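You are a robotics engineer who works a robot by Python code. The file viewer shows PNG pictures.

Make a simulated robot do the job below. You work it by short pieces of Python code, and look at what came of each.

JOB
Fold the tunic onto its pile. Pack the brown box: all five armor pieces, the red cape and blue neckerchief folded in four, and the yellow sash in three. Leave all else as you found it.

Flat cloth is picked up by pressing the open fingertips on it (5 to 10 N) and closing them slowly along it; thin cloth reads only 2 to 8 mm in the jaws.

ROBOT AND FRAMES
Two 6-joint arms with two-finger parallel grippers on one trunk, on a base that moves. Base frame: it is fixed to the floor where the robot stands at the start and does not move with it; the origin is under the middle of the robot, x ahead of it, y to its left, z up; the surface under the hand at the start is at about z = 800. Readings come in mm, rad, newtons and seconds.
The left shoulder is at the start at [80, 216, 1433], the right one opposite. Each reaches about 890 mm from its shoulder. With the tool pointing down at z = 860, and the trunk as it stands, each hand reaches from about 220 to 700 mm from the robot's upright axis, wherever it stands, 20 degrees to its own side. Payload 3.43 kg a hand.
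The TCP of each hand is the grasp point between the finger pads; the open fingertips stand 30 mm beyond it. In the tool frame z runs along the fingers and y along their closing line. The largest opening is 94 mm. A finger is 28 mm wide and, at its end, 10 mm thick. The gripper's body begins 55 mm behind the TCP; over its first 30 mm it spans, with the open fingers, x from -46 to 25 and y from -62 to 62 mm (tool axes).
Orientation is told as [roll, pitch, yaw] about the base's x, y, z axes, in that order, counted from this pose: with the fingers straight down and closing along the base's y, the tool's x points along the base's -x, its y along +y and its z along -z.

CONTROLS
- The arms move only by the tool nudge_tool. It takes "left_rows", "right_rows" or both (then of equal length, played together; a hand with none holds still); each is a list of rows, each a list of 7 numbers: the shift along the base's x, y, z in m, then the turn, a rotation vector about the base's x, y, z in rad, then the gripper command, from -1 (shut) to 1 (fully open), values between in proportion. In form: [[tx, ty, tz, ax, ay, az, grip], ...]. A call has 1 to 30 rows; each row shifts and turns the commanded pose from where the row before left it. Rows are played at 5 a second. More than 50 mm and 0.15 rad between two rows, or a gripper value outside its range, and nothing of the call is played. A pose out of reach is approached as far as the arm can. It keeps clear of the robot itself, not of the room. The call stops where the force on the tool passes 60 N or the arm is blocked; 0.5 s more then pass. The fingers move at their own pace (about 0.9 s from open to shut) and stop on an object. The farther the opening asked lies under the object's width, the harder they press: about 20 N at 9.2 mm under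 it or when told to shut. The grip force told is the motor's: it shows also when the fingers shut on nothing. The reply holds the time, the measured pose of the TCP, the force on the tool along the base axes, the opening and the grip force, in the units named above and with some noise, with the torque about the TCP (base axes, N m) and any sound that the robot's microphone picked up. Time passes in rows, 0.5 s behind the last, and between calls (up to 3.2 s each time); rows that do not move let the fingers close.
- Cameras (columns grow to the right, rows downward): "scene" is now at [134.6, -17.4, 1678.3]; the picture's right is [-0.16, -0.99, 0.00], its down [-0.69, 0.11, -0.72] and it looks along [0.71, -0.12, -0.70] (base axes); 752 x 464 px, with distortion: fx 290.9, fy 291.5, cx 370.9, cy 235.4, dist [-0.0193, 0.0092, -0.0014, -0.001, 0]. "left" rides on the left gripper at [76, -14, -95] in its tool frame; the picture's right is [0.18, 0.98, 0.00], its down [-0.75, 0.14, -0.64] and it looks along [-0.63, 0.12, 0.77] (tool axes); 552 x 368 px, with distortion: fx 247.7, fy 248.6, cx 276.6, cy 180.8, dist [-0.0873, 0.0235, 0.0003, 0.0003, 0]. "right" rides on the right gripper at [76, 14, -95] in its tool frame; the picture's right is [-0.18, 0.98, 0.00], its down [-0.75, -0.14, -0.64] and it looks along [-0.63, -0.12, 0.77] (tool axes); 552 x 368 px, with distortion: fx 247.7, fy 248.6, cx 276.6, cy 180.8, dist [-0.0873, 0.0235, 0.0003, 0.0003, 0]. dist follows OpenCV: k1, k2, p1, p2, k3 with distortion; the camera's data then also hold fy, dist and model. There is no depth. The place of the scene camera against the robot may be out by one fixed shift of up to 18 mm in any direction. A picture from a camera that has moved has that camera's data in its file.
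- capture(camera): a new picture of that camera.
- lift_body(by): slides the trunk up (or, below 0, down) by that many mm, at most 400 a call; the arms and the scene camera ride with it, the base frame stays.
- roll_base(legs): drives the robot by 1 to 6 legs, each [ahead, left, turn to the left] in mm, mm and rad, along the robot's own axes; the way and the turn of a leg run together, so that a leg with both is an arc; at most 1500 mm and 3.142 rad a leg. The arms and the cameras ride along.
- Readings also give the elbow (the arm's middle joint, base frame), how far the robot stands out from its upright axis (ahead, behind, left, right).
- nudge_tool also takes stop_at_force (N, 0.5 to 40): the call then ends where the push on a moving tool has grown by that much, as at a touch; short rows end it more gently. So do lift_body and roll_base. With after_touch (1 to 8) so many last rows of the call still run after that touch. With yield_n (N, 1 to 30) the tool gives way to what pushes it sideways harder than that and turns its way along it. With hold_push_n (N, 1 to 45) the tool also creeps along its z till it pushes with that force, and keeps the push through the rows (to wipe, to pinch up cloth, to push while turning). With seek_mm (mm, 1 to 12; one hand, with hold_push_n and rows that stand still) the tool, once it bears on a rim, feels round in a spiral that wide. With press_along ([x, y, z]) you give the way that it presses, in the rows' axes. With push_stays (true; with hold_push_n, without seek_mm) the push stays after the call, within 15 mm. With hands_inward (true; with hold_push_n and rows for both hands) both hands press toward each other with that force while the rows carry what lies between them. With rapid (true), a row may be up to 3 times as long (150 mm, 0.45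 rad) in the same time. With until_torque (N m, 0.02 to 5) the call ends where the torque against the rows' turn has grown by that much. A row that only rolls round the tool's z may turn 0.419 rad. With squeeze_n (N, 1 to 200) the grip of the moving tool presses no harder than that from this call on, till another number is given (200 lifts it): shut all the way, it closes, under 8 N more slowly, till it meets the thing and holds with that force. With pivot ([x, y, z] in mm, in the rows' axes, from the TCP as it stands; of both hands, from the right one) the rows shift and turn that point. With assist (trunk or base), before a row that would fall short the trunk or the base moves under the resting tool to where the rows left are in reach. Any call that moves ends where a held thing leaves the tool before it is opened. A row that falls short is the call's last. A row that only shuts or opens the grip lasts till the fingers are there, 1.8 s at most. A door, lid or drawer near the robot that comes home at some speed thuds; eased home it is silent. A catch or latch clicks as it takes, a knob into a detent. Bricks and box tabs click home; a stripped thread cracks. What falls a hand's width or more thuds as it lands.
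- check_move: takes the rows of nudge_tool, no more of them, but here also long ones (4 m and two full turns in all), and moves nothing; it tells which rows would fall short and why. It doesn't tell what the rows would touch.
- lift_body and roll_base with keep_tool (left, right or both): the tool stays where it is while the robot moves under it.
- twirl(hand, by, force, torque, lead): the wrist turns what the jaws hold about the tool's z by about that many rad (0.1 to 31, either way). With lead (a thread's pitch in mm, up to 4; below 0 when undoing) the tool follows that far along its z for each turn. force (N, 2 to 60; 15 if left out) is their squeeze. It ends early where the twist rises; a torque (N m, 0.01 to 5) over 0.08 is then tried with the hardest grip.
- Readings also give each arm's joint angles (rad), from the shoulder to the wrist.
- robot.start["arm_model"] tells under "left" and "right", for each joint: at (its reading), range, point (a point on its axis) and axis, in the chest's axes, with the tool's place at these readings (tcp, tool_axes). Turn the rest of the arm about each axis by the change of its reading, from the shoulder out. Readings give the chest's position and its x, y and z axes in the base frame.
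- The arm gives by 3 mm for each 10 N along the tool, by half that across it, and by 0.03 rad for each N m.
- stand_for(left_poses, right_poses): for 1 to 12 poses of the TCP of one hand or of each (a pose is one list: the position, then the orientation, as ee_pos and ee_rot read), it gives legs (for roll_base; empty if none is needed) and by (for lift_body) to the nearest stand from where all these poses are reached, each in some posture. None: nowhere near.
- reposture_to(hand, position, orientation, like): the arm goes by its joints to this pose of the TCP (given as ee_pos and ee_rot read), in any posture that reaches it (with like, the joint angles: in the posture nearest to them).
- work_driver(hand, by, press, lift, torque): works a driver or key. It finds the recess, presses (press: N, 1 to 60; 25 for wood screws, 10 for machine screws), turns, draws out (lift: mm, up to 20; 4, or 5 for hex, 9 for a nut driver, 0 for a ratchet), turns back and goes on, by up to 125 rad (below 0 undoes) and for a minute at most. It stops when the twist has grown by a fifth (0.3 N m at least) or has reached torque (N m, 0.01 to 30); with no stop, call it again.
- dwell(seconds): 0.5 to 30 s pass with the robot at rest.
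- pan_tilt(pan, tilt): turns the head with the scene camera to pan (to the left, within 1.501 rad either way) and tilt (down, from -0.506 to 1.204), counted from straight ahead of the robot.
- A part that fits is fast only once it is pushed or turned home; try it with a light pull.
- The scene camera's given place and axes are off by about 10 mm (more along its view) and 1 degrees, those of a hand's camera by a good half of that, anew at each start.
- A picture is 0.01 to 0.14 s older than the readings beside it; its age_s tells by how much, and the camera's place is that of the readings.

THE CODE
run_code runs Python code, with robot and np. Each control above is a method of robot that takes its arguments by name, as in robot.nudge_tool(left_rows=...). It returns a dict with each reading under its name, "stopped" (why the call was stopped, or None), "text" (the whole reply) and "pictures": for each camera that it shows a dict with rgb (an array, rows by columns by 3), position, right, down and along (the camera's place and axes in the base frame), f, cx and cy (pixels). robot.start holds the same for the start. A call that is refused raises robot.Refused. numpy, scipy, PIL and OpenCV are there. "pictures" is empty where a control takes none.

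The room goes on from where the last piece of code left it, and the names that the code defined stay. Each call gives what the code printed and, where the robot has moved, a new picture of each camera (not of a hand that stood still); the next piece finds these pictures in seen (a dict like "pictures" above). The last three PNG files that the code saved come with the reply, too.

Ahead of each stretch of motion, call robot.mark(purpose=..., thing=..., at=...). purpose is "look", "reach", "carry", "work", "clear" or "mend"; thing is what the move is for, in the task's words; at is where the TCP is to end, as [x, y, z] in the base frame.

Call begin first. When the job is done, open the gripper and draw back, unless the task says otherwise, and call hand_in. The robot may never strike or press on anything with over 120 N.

Request:
begin()

```text
The code runs in /workdir/runs/start0.
time: 0.0
left_ee_pos: [538.9, 172.8, 996.9]
left_ee_rot: [0.0, 0.0, 0.0]
left_contact_force: [0.0, 0.0, 0.0]
left_torque: [0.0, 0.0, 0.0]
left_width: 93.8
left_gripper_force: 0.0
left_joint angles: [-0.093, 0.34, 0.0, 1.653, 0.0, -1.991, 0.093]
left_elbow: [235.0, 201.0, 1104.0]
right_ee_pos: [478.1, -240.3, 931.5]
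right_ee_rot: [0.0, 0.0, 0.0]
right_contact_force: [0.0, 0.0, 0.0]
right_torque: [0.0, 0.0, 0.0]
right_width: 93.8
right_gripper_force: 0.0
right_joint angles: [0.063, 0.131, 0.0, 1.731, 0.0, -1.862, -0.061]
right_elbow: [164.0, -221.0, 1079.0]
trunk travel left (down, up): [-765.0, 75.0]
robot x, y, heading: [3.1, -3.9, -0.002]
stands out: [580.0, 410.0, 380.0, 370.0]
chest position: [0.3, 0.0, 1435.3]
chest axes: [[1.0, 0.0, -0.0002], [0.0, 1.0, 0.0], [0.0002, 0.0, 1.0]]
head pan, tilt: [-0.166, 0.773]
at 0 s; pictures: scene, right, left
```

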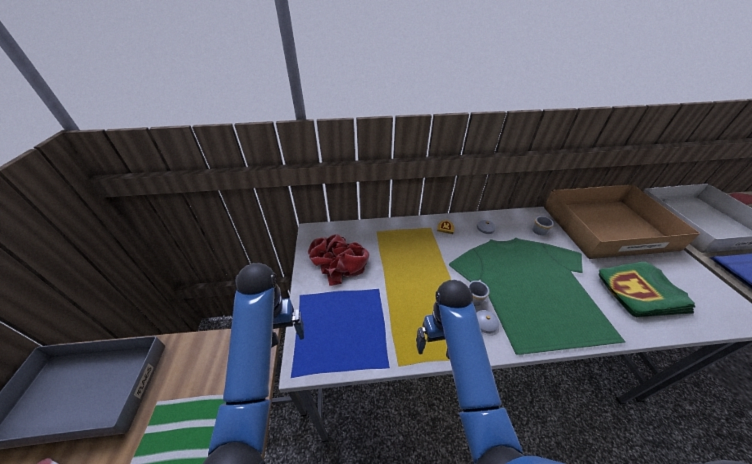

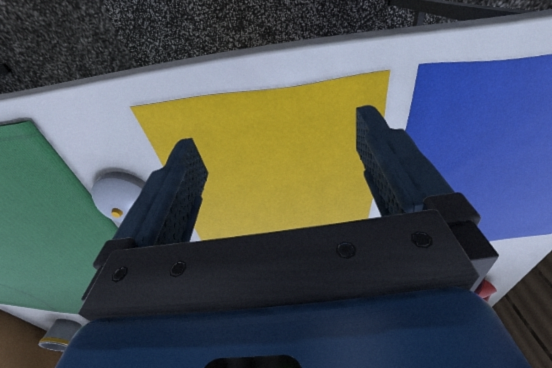

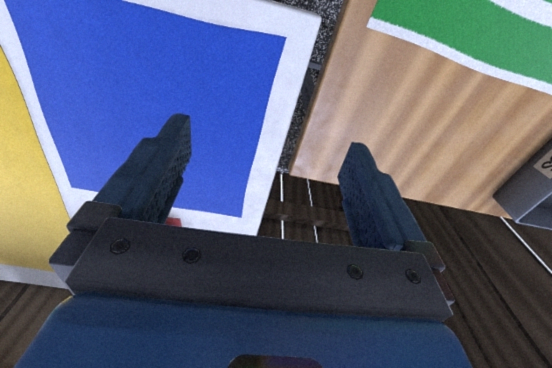

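```python
from PIL import Image
import cv2, json
st = robot.start
print(st.keys())
for k,v in st.items():
    if k not in ('pictures',):
        print(k, v)
for c,p in st['pictures'].items():
    print(c, {k:(v if k!='rgb' else v.shape) for k,v in p.items()})
im = Image.fromarray(st['pictures']['scene']['rgb'])
im.crop((270,170,752,410)).resize((1928,960), Image.LANCZOS).save('a.png')
```

```text
dict_keys(['stopped', 'text', 'time', 'left_ee_pos', 'left_ee_rot', 'left_contact_force', 'left_torque', 'left_width', 'left_gripper_force', 'left_joint angles', 'left_elbow', 'right_ee_pos', 'right_ee_rot', 'right_contact_force', 'right_torque', 'right_width', 'right_gripper_force', 'right_joint angles', 'right_elbow', 'trunk travel left (down, up)', 'robot x, y, heading', 'stands out', 'chest position', 'chest axes', 'head pan, tilt', 'pictures', 'arm_model'])
stopped None
text time: 0.0
left_ee_pos: [538.9, 172.8, 996.9]
left_ee_rot: [0.0, 0.0, 0.0]
left_contact_force: [0.0, 0.0, 0.0]
left_torque: [0.0, 0.0, 0.0]
left_width: 93.8
left_gripper_force: 0.0
left_joint angles: [-0.093, 0.34, 0.0, 1.653, 0.0, -1.991, 0.093]
left_elbow: [235.0, 201.0, 1104.0]
right_ee_pos: [478.1, -240.3, 931.5]
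right_ee_rot: [0.0, 0.0, 0.0]
right_contact_force: [0.0, 0.0, 0.0]
right_torque: [0.0, 0.0, 0.0]
right_width: 93.8
right_gripper_force: 0.0
right_joint angles: [0.063, 0.131, 0.0, 1.731, 0.0, -1.862, -0.061]
right_elbow: [164.0, -221.0, 1079.0]
trunk travel left (down, up): [-765.0, 75.0]
robot x, y, heading: [3.1, -3.9, -0.002]
stands out: [580.0, 410.0, 380.0, 370.0]
chest position: [0.3, 0.0, 1435.3]
chest axes: [[1.0, 0.0, -0.0002], [0.0, 1.0, 0.0], [0.0002, 0.0, 1.0]]
head pan, tilt: [-0.166, 0.773]
time 0.0
left_ee_pos [538.9, 172.8, 996.9]
left_ee_rot [0.0, 0.0, 0.0]
left_contact_force [0.0, 0.0, 0.0]
left_torque [0.0, 0.0, 0.0]
left_width 93.8
left_gripper_force 0.0
left_joint angles [-0.093, 0.34, 0.0, 1.653, 0.0, -1.991, 0.093]
left_elbow [235.0, 201.0, 1104.0]
right_ee_pos [478.1, -240.3, 931.5]
right_ee_rot [0.0, 0.0, 0.0]
right_contact_force [0.0, 0.0, 0.0]
right_torque [0.0, 0.0, 0.0]
right_width 93.8
right_gripper_force 0.0
right_joint angles [0.063, 0.131, 0.0, 1.731, 0.0, -1.862, -0.061]
right_elbow [164.0, -221.0, 1079.0]
trunk travel left (down, up) [-765.0, 75.0]
robot x, y, heading [3.1, -3.9, -0.002]
stands out [580.0, 410.0, 380.0, 370.0]
chest position [0.3, 0.0, 1435.3]
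chest axes [[1.0, 0.0, -0.0002], [0.0, 1.0, 0.0], [0.0002, 0.0, 1.0]]
head pan, tilt [-0.166, 0.773]
arm_model {'left': {'at': [-0.09285, 0.33964, 0.0, 1.65283, 0.00052, -1.99194, 0.0932], 'range': [[-1.8675, 1.8675], [-1.15192, 2.16421], [0.0, 0.0], [0.03491, 2.56563], [-2.86234, 2.86234], [-2.00713, 2.00713], [-3.00197, 3.00197]], 'point': [[79.6, 215.7, 100.1], [79.7, 215.7, -1.8], [115.8, 212.3, -104.3], [234.7, 201.2, -331.1], [342.1, 191.2, -323.3], [538.3, 173.0, -234.9], [538.3, 172.9, -304.9]], 'axis': [[-0.0002, 0.0, 1.0], [-0.0927, -0.9957, 0.0], [0.0, 0.0, 0.0], [-0.0927, -0.9957, 0.0], [-0.9084, 0.0845, -0.4094], [-0.0928, -0.9957, 0.0004], [-0.0007, 0.0005, 1.0]], 'slides': [False, False, False, False, False, False, False], 'tcp': [538.4, 172.9, -439.9], 'tool_axes': [[-1.0, -0.0003, -0.0007], [-0.0003, 1.0, -0.0005], [0.0007, -0.0005, -1.0]]}, 'right': {'at': [0.06196, 0.13125, 0.0, 1.73119, 0.00017, -1.86279, -0.06178], 'range': [[-1.8675, 1.8675], [-1.15192, 2.16421], [0.0, 0.0], [0.03491, 2.56563], [-2.86234, 2.86234], [-2.00713, 2.00713], [-3.00197, 3.00197]], 'point': [[79.6, -215.6, 100.1], [79.7, -215.6, -1.8], [93.9, -216.5, -109.6], [163.7, -220.8, -356.2], [271.5, -227.5, -362.5], [477.9, -240.3, -300.4], [477.9, -240.3, -370.4]], 'axis': [[0.0002, 0.0, -1.0], [-0.062, -0.9981, 0.0], [0.0, 0.0, 0.0], [-0.062, -0.9981, 0.0], [0.9559, -0.0594, 0.2876], [-0.0619, -0.9981, -0.0001], [-0.0002, 0.0001, -1.0]], 'slides': [False, False, False, False, False, False, False], 'tcp': [477.8, -240.3, -505.4], 'tool_axes': [[-1.0, 0.0002, 0.0002], [0.0002, 1.0, 0.0001], [-0.0002, 0.0001, -1.0]]}}
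scene {'position': array([ 134.6,  -17.4, 1678.3]), 'right': array([-0.1642, -0.9864,  0.    ]), 'down': array([-0.6886,  0.1146, -0.716 ]), 'along': array([ 0.7063, -0.1176, -0.6981]), 'f': 290.9, 'cx': 370.9, 'cy': 235.4, 'fy': 291.5, 'dist': array([-0.0193,  0.0092, -0.0014, -0.001 ,  0.    ]), 'model': 'radial', 'age_s': 0.032, 'rgb': (464, 752, 3)}
right {'position': array([ 402.6, -226.3, 1026.3]), 'right': array([1.835e-01, 9.831e-01, 8.000e-04]), 'down': array([ 0.7538, -0.1412,  0.6417]), 'along': array([ 0.6309, -0.1171, -0.767 ]), 'f': 247.7, 'cx': 276.6, 'cy': 180.8, 'fy': 248.6, 'dist': array([-0.0873,  0.0235,  0.0003,  0.0003,  0.    ]), 'model': 'radial', 'age_s': 0.042, 'rgb': (368, 552, 3)}
left {'position': array([ 463.1,  158.7, 1092.5]), 'right': array([-1.850e-01,  9.828e-01,  1.000e-04]), 'down': array([0.7531, 0.1417, 0.6425]), 'along': array([ 0.6314,  0.1189, -0.7663]), 'f': 247.7, 'cx': 276.6, 'cy': 180.8, 'fy': 248.6, 'dist': array([-0.0873,  0.0235,  0.0003,  0.0003,  0.    ]), 'model': 'radial', 'age_s': 0.029, 'rgb': (368, 552, 3)}
at 0 s; pictures: a.png
```

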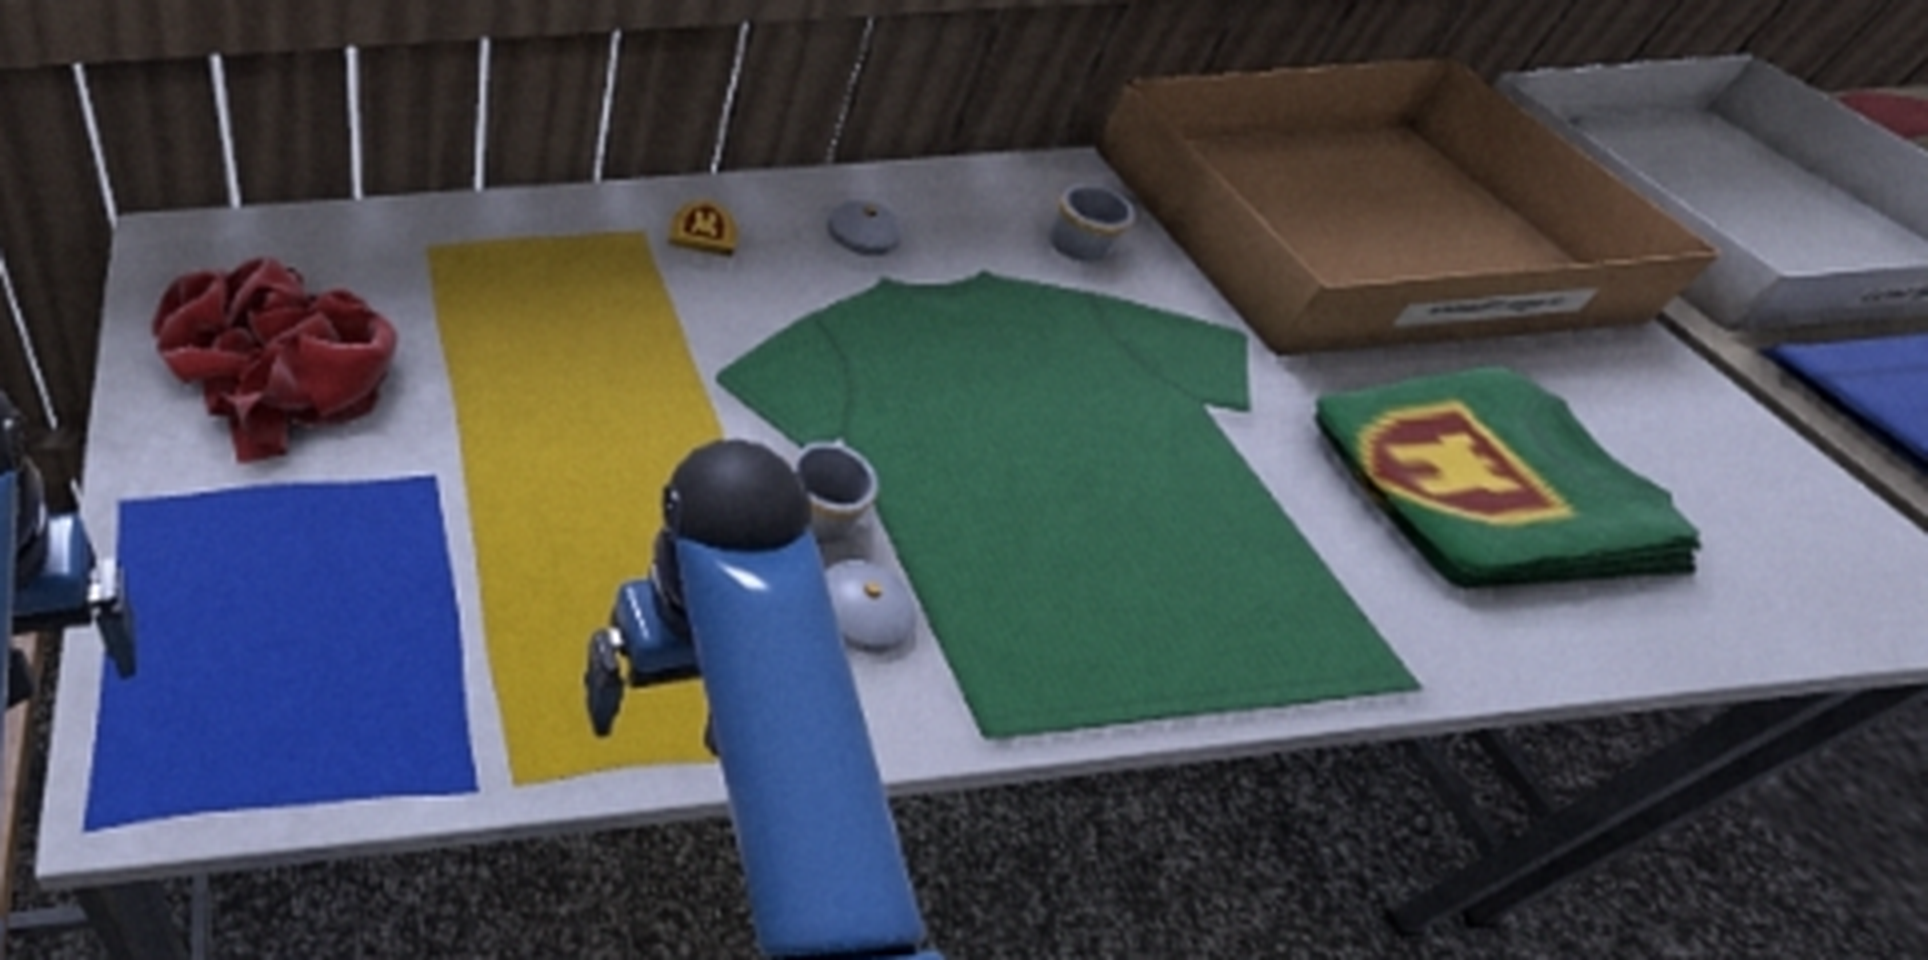

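```python
import numpy as np, cv2
from PIL import Image, ImageDraw
def K_of(p): return np.array([[p['f'],0,p['cx']],[0,p.get('fy',p['f']),p['cy']],[0,0,1.]])
def R_of(p):
    R=np.array([p['right'],p['down'],p['along']],float)
    u,s,vt=np.linalg.svd(R); return u@vt
def proj(p,P):
    P=np.atleast_2d(np.array(P,float))
    c=(P-np.array(p['position']))@R_of(p).T
    z=np.where(c[:,2]>1e-3,c[:,2],np.nan)
    x=c[:,0]/z; y=c[:,1]/z
    k1,k2,p1,p2,k3=p['dist']
    r2=x*x+y*y
    d=1+k1*r2+k2*r2**2+k3*r2**3
    xd=x*d+2*p1*x*y+p2*(r2+2*x*x); yd=y*d+p1*(r2+2*y*y)+2*p2*x*y
    return np.stack([p['f']*xd+p['cx'],p['fy']*yd+p['cy']],1)
def ray(p,uv):
    uv=np.atleast_2d(np.array(uv,float))
    n=cv2.undistortPointsIter(uv.reshape(-1,1,2),K_of(p),np.array(p['dist'],float),None,None,(3,50,1e-9)).reshape(-1,2)
    d=np.c_[n,np.ones(len(n))]@R_of(p)
    return d/np.linalg.norm(d,axis=1,keepdims=True)
def onz(p,uv,z=800.):
    d=ray(p,uv); o=np.array(p['position'],float)
    t=(np.array(z)-o[2])/d[:,2]
    return o+d*t[:,None]
def tri(obs):
    A=np.zeros((3,3));b=np.zeros(3)
    for p,uv in obs:
        d=ray(p,uv)[0];o=np.array(p['position'],float)
        M=np.eye(3)-np.outer(d,d);A+=M;b+=M@o
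    X=np.linalg.solve(A,b)
    return X,[np.round(proj(p,X)[0]-np.array(uv),1) for p,uv in obs]
def topmap(p,x0,x1,y0,y1,z=800.,s=1.0,grid=50,fn=None,pts=None):
    # picture: up = +x, left = +y ; s px per mm
    W=int((y1-y0)*s);H=int((x1-x0)*s)
    ys=y1-(np.arange(W)+.5)/s; xs=x1-(np.arange(H)+.5)/s
    X,Y=np.meshgrid(xs,ys,indexing='ij')
    uv=proj(p,np.c_[X.ravel(),Y.ravel(),np.full(X.size,z)])
    uv=np.nan_to_num(uv,nan=-100).astype(np.float32)
    out=cv2.remap(np.ascontiguousarray(p['rgb']),uv[:,0].reshape(H,W),uv[:,1].reshape(H,W),cv2.INTER_CUBIC)
    raw=out.copy()
    im=Image.fromarray(out);dr=ImageDraw.Draw(im,'RGBA')
    if grid:
        for x in range(int(np.ceil(x0/grid))*grid,int(x1)+1,grid):
            dr.line([(0,(x1-x)*s),(W,(x1-x)*s)],fill=(255,255,255,90 if x%(2*grid)==0 else 40))
            if x%(2*grid)==0: dr.text((2,(x1-x)*s),str(x),fill=(0,255,255,255))
        for y in range(int(np.ceil(y0/grid))*grid,int(y1)+1,grid):
            dr.line([((y1-y)*s,0),((y1-y)*s,H)],fill=(255,255,255,90 if y%(2*grid)==0 else 40))
            if y%(2*grid)==0: dr.text(((y1-y)*s+2,2),str(y),fill=(0,255,255,255))
    if pts is not None:
        for q in pts:
            u=(y1-q[1])*s;v=(x1-q[0])*s
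            dr.ellipse([u-3,v-3,u+3,v+3],outline=(255,0,255,255))
    if fn: im.save(fn)
    return raw
def crop(p,box,k,fn,gain=1.0):
    a=np.clip(p['rgb'].astype(float)*gain,0,255).astype(np.uint8)
    im=Image.fromarray(a).crop(box); im.resize((int(im.width*k),int(im.height*k)),Image.LANCZOS).save(fn)
P0=st['pictures']
topmap(P0['scene'],300,1300,-1700,300,fn='a.png',s=0.95)
topmap(P0['right'],350,900,-600,100,fn='b.png',s=1.4)
topmap(P0['left'],350,1000,-300,500,fn='c.png',s=1.3)
```

```text
at 0 s; pictures: a.png, b.png, c.png
```

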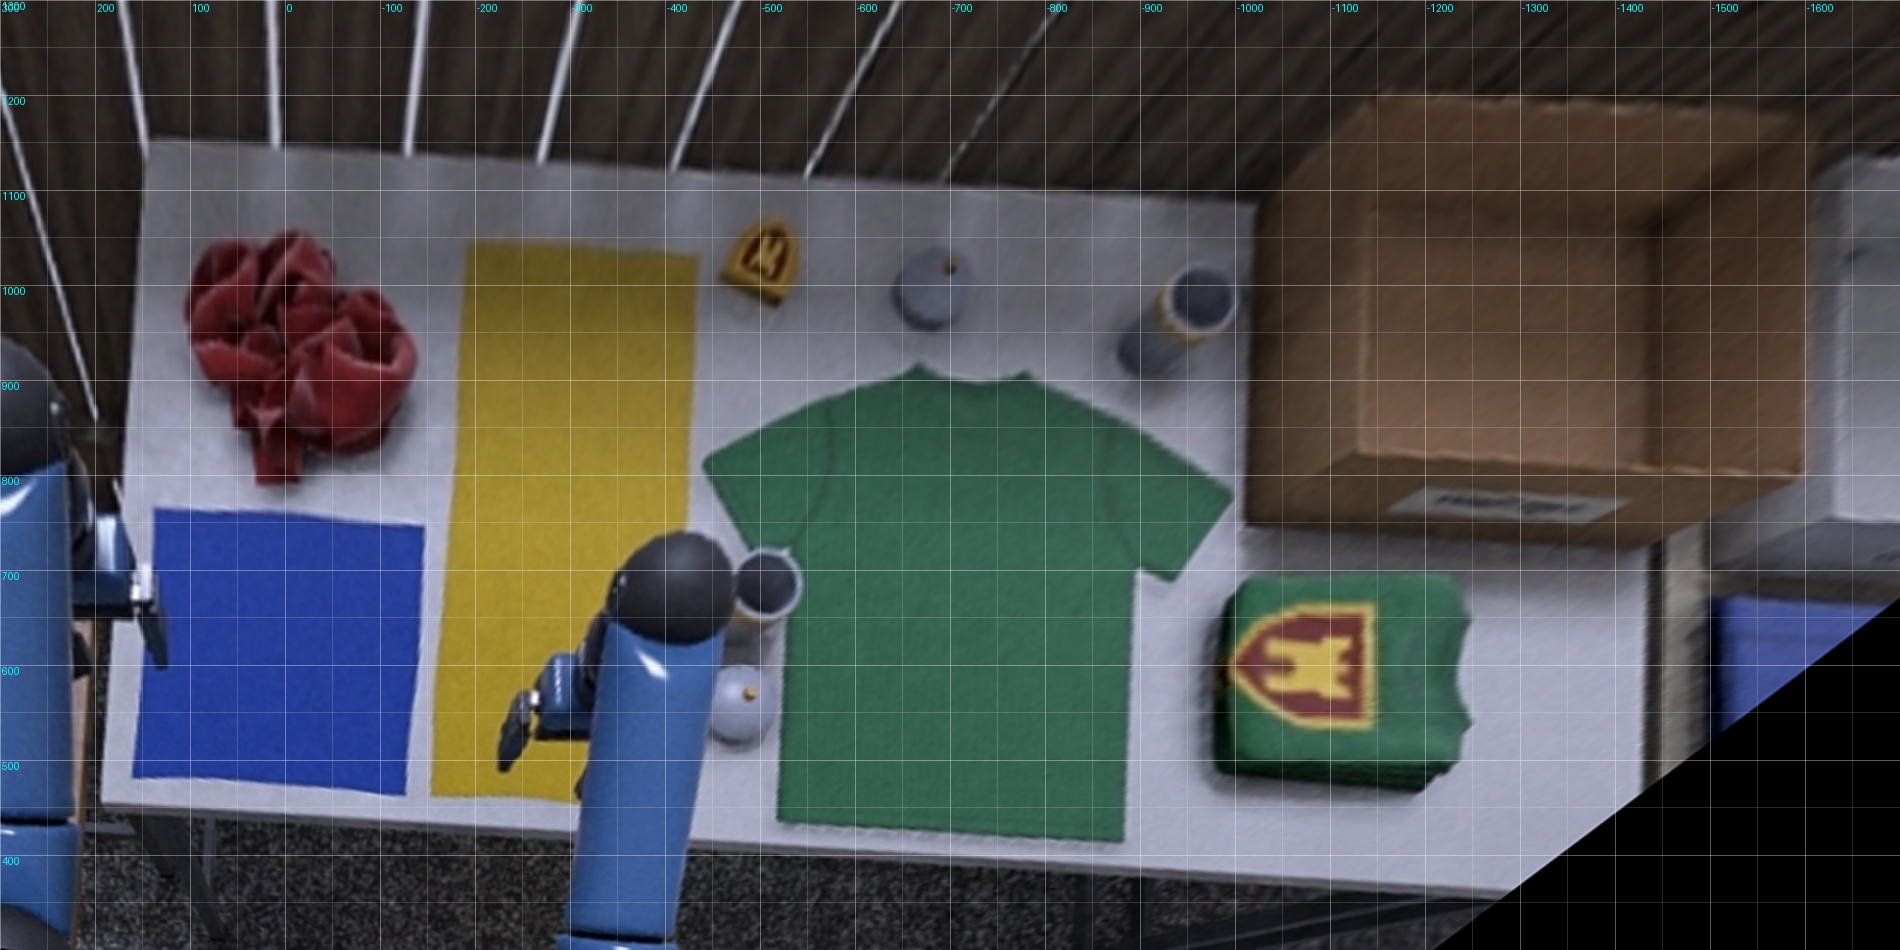

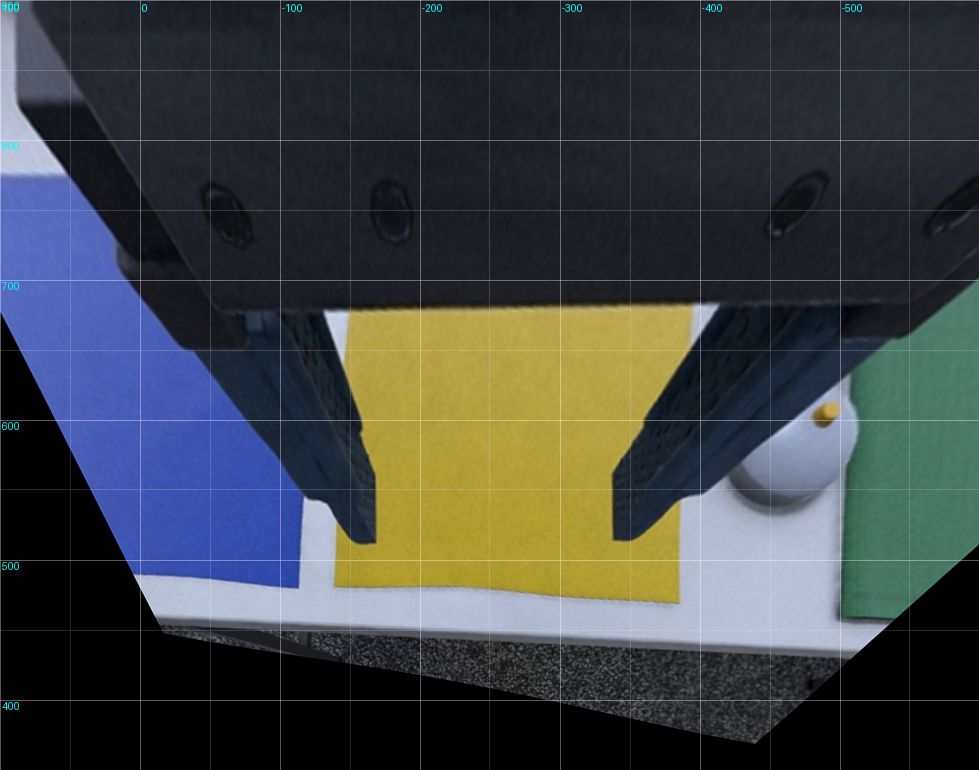

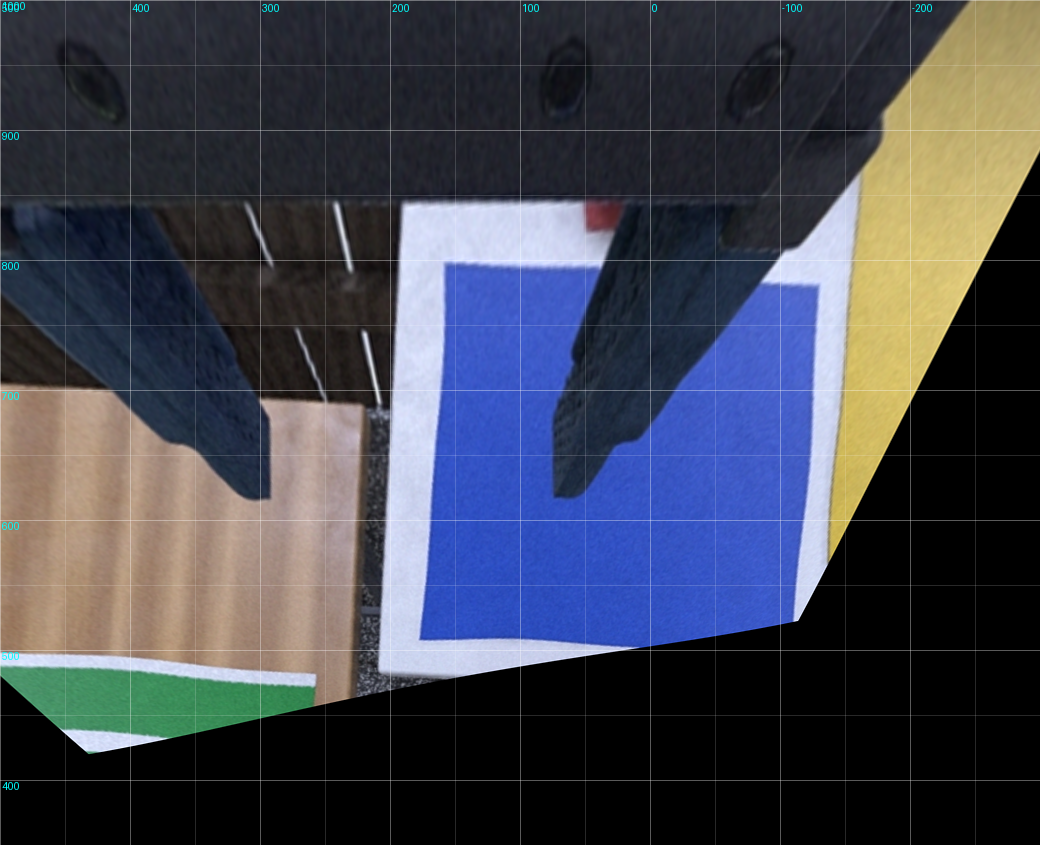

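```python
robot.mark(purpose="look", thing="brown box, pile and side tables", at=st['right_ee_pos'])
r=robot.pan_tilt(pan=-1.0, tilt=0.65)
print(r['text'])
S_r=r['pictures'].get('scene') or robot.capture(camera='scene')['pictures']['scene']
r=robot.pan_tilt(pan=0.7, tilt=0.85)
S_l=r['pictures'].get('scene') or robot.capture(camera='scene')['pictures']['scene']
crop(S_r,(0,0,752,464),2.5,'a.png',1.3)
crop(S_l,(0,0,752,464),2.5,'b.png',1.3)
```

```text
time: 1.6
left_ee_pos: [539.1, 172.8, 997.6]
left_ee_rot: [0.0, 0.0, 0.0]
left_contact_force: [-0.9, -0.3, -0.2]
left_torque: [0.04, -0.09, -0.01]
left_width: 93.8
left_gripper_force: 0.1
left_joint angles: [-0.093, 0.34, 0.0, 1.653, 0.0, -1.993, 0.093]
left_elbow: [235.0, 201.0, 1104.0]
right_ee_pos: [478.4, -240.4, 932.2]
right_ee_rot: [0.0, 0.002, 0.0]
right_contact_force: [0.7, 0.2, 0.1]
right_torque: [-0.11, 0.14, 0.04]
right_width: 93.8
right_gripper_force: 0.0
right_joint angles: [0.063, 0.133, 0.0, 1.731, 0.0, -1.864, -0.061]
right_elbow: [164.0, -221.0, 1079.0]
trunk travel left (down, up): [-765.0, 75.0]
robot x, y, heading: [3.1, -3.9, -0.002]
stands out: [580.0, 410.0, 380.0, 370.0]
chest position: [0.3, 0.0, 1435.3]
chest axes: [[1.0, 0.0, -0.0002], [0.0, 1.0, 0.0], [0.0002, 0.0, 1.0]]
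head pan, tilt: [-1.0, 0.649]
at 4 s; pictures: scene, a.png, b.png
```

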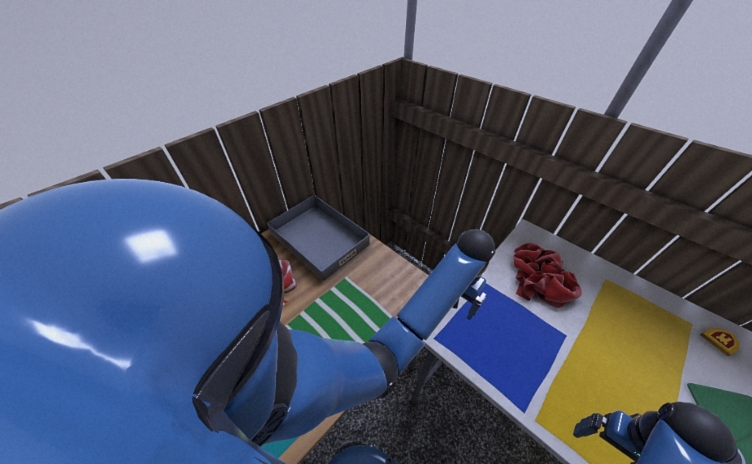

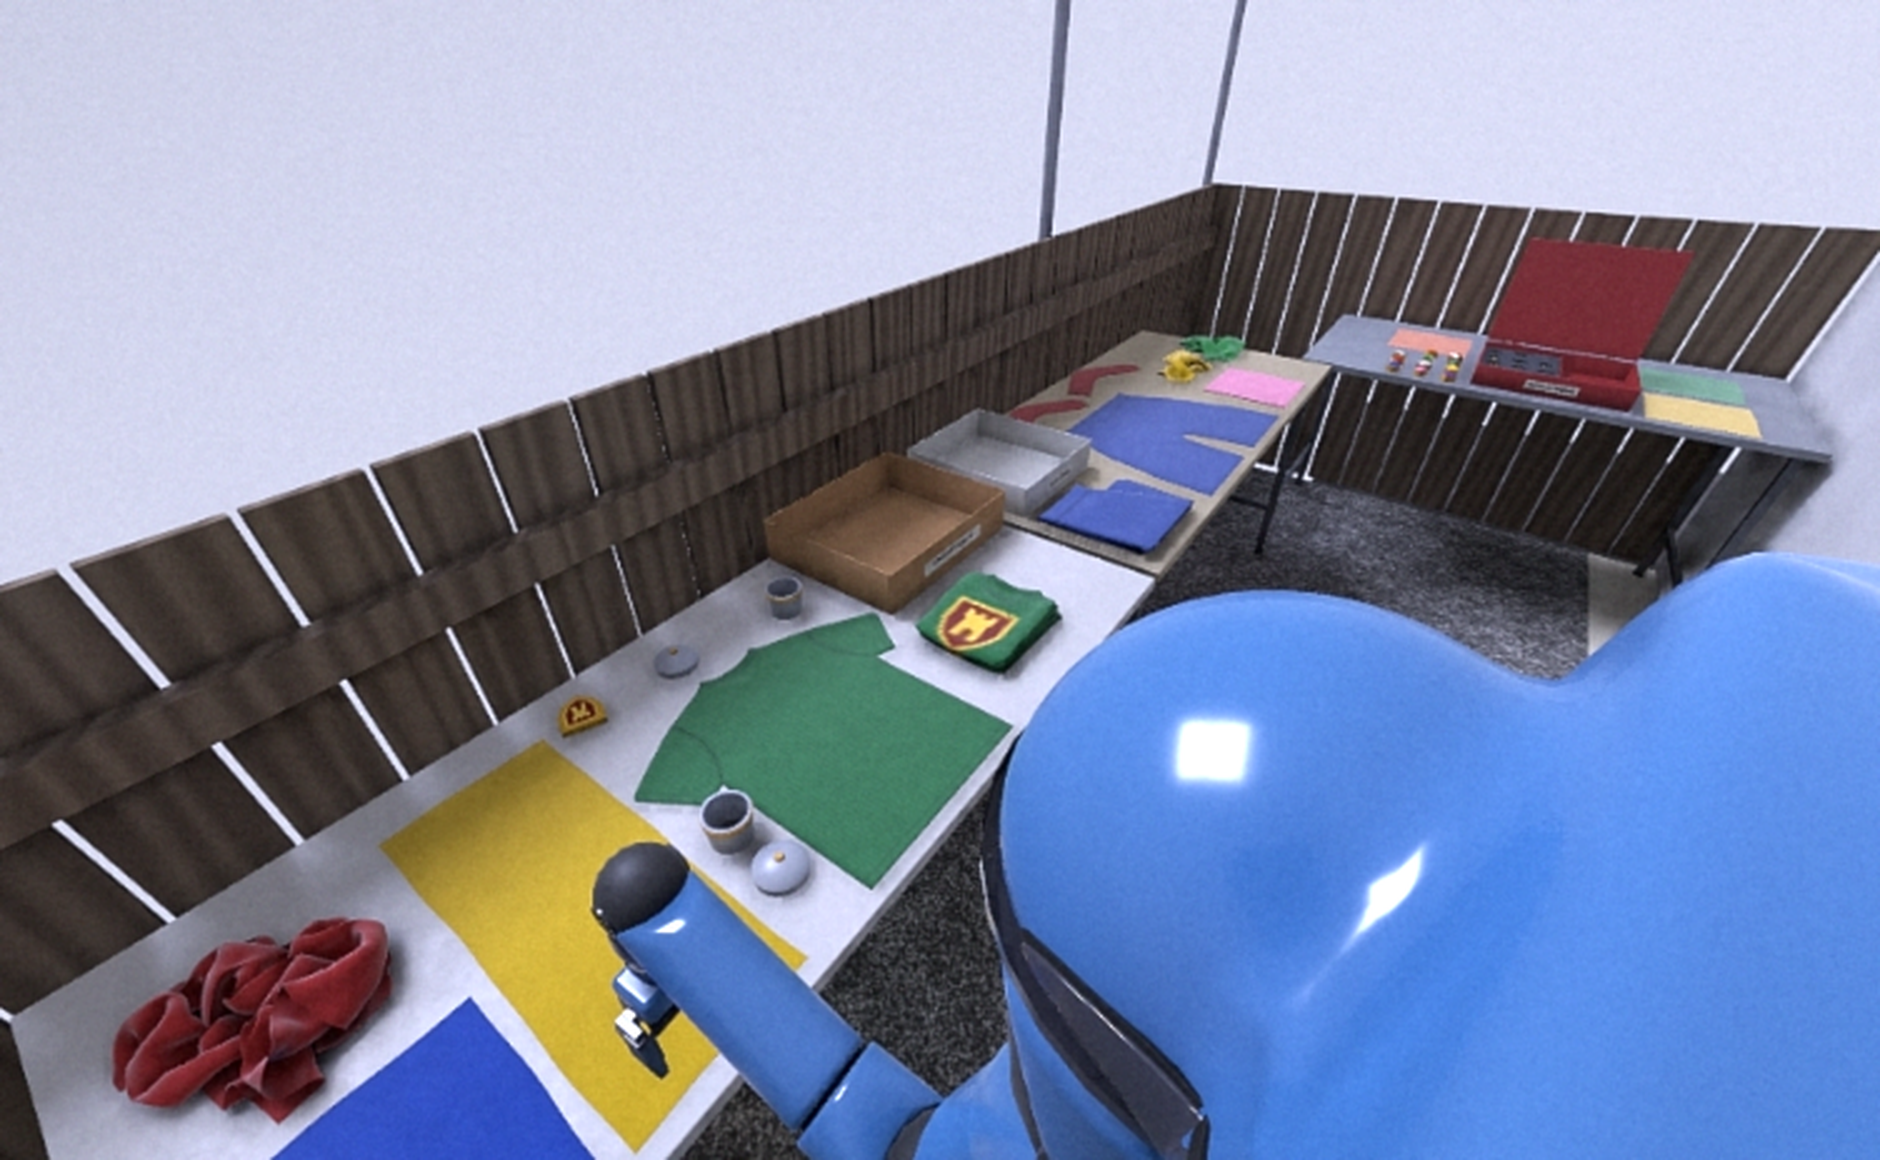

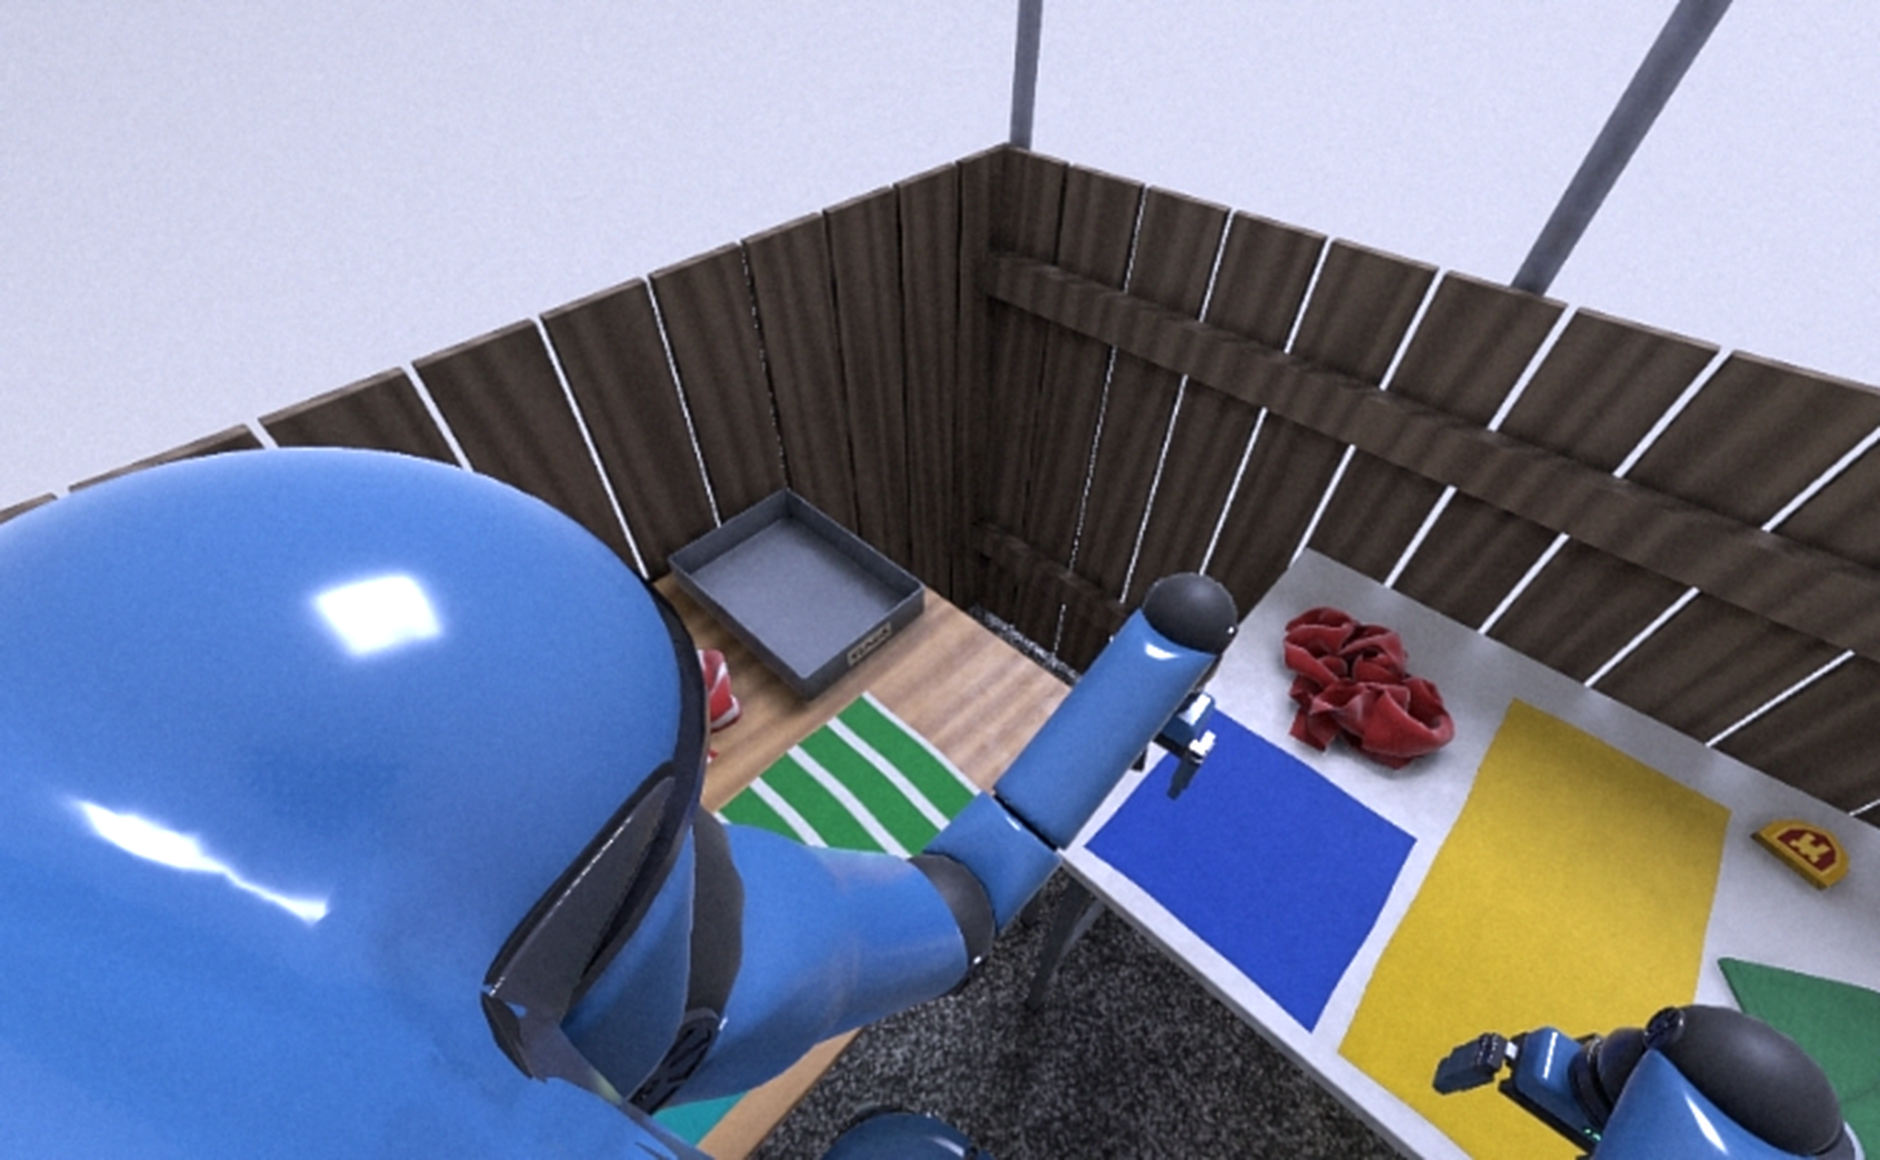

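```python
robot.mark(purpose="look", thing="table edge and table legs", at=st['right_ee_pos'])
r=robot.pan_tilt(pan=-0.15, tilt=1.1)
S_d=robot.capture(camera='scene')['pictures']['scene']
crop(S_d,(0,0,752,464),2.5,'a.png',1.6)
print(S_d['position'],S_l['position'],S_r['position'])
```

```text
[ 107.7  -11.6 1648. ] [ 106.9   64.6 1670.5] [  91.5  -95.2 1691.7]
at 5 s; pictures: scene, a.png
```

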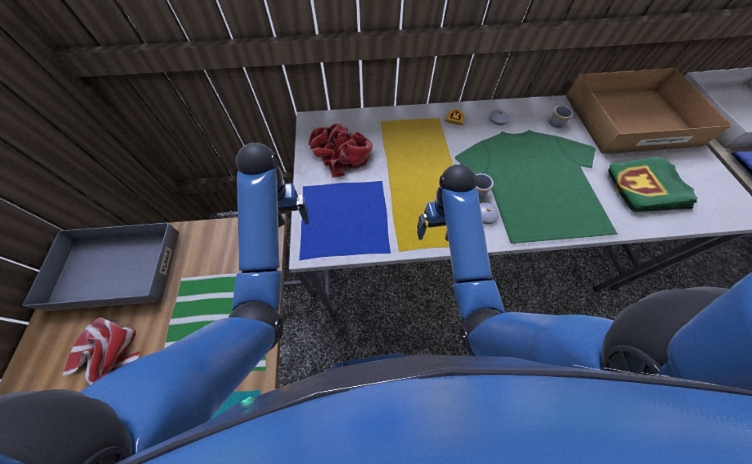

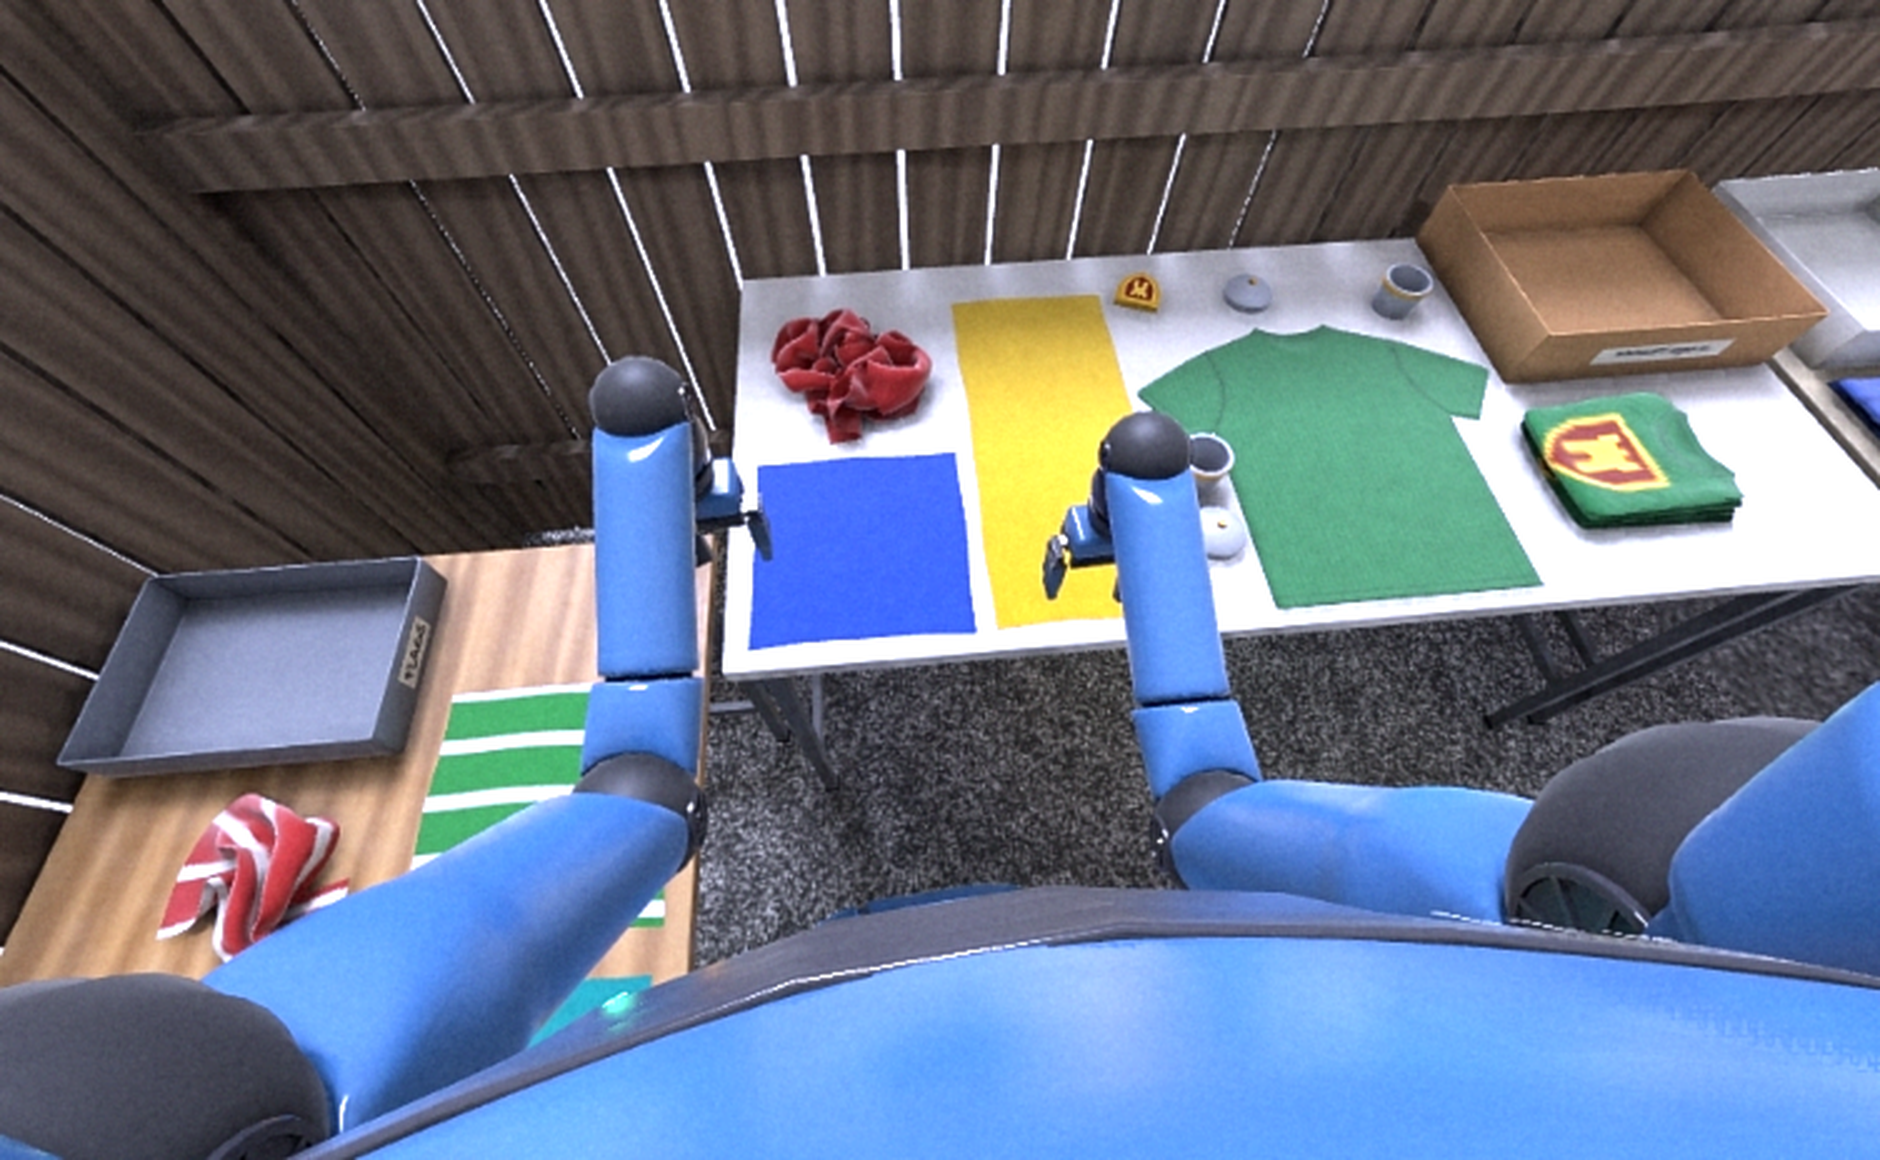

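```python
def chroma(a):
    a=a.astype(np.float32); return (a.max(2)-a.min(2))/(a.max(2)+10)
def corner_at(p,xy,z=800.,half=45,win=22):
    raw=topmap(p,xy[0]-half,xy[0]+half,xy[1]-half,xy[1]+half,z=z,s=1.0,grid=0)
    a=raw.astype(np.float32); c=(a.max(2)-a.min(2))
    c=cv2.GaussianBlur(c,(0,0),1.0)
    pt=np.array([[[half,half]]],np.float32)
    q=cv2.cornerSubPix(c,pt.copy(),(win,win),(3,3),(3,60,0.001))[0,0]
    W=np.array([xy[0]+half-(q[1]+.5),xy[1]+half-(q[0]+.5),z])
    vis=raw.copy(); cv2.circle(vis,(int(round(q[0])),int(round(q[1]))),2,(255,0,255),-1)
    return W,proj(p,W)[0],vis
guess={'b_fl':(765,138),'b_fr':(747,-147),'b_nr':(463,-127),'b_nl':(483,160),'y_fl':(1047,-193),'y_fr':(1032,-435),'y_nl':(463,-155),'y_nr':(452,-400),'t_nl':(437,-519),'t_nr':(415,-883),'t_sr':(778,-998)}
views={'s0':P0['scene'],'sr':S_r,'sl':S_l,'sd':S_d}
rows=[];cand={}
for vn,p in views.items():
    r_=[]
    for k,g in guess.items():
        W,uv,vis=corner_at(p,g); W,uv,vis=corner_at(p,W[:2],win=16)
        cand[(vn,k)]=(W,uv); r_.append(vis)
    rows.append(np.hstack(r_))
gl={'b_fl':(797,158),'b_fr':(781,-130),'b_nl':(508,177)}
gr={'b_nr':(480,-113),'y_nl':(481,-139),'y_nr':(469,-385),'t_nl':(459,-502)}
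for vn,p,gg in (('l0',P0['left'],gl),('r0',P0['right'],gr)):
    r_=[]
    for k in guess:
        if k in gg:
            W,uv,vis=corner_at(p,gg[k],win=10); cand[(vn,k)]=(W,uv)
        else: vis=np.zeros((90,90,3),np.uint8)
        r_.append(vis)
    rows.append(np.hstack(r_))
im=Image.fromarray(np.vstack(rows)); im.resize((int(im.width*1.9),int(im.height*1.9))).save('a.png')
for k in guess: print(k,{vn:np.round(cand[(vn,k)][0][:2]).tolist() for vn in ['s0','sr','sl','sd','l0','r0'] if (vn,k) in cand})
```

```text
b_fl {'s0': [765.0, 138.0], 'sr': [764.0, 137.0], 'sl': [764.0, 137.0], 'sd': [767.0, 137.0], 'l0': [797.0, 157.0]}
b_fr {'s0': [726.0, -172.0], 'sr': [748.0, -153.0], 'sl': [746.0, -148.0], 'sd': [749.0, -147.0], 'l0': [780.0, -130.0]}
b_nr {'s0': [463.0, -126.0], 'sr': [466.0, -132.0], 'sl': [480.0, -145.0], 'sd': [465.0, -127.0], 'r0': [480.0, -113.0]}
b_nl {'s0': [481.0, 161.0], 'sr': [482.0, 159.0], 'sl': [466.0, 157.0], 'sd': [485.0, 160.0], 'l0': [508.0, 177.0]}
y_fl {'s0': [1044.0, -194.0], 'sr': [1049.0, -173.0], 'sl': [1046.0, -194.0], 'sd': [1046.0, -192.0]}
y_fr {'s0': [1029.0, -435.0], 'sr': [1029.0, -414.0], 'sl': [1031.0, -436.0], 'sd': [1032.0, -434.0]}
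y_nl {'s0': [463.0, -155.0], 'sr': [465.0, -165.0], 'sl': [481.0, -173.0], 'sd': [467.0, -156.0], 'r0': [481.0, -139.0]}
y_nr {'s0': [451.0, -401.0], 'sr': [451.0, -401.0], 'sl': [451.0, -401.0], 'sd': [451.0, -401.0], 'r0': [470.0, -385.0]}
t_nl {'s0': [438.0, -522.0], 'sr': [436.0, -520.0], 'sl': [436.0, -520.0], 'sd': [443.0, -525.0], 'r0': [459.0, -501.0]}
t_nr {'s0': [417.0, -879.0], 'sr': [414.0, -884.0], 'sl': [414.0, -884.0], 'sd': [424.0, -881.0]}
t_sr {'s0': [769.0, -1008.0], 'sr': [777.0, -999.0], 'sl': [777.0, -999.0], 'sd': [785.0, -1012.0]}
at 5 s; pictures: a.png
```

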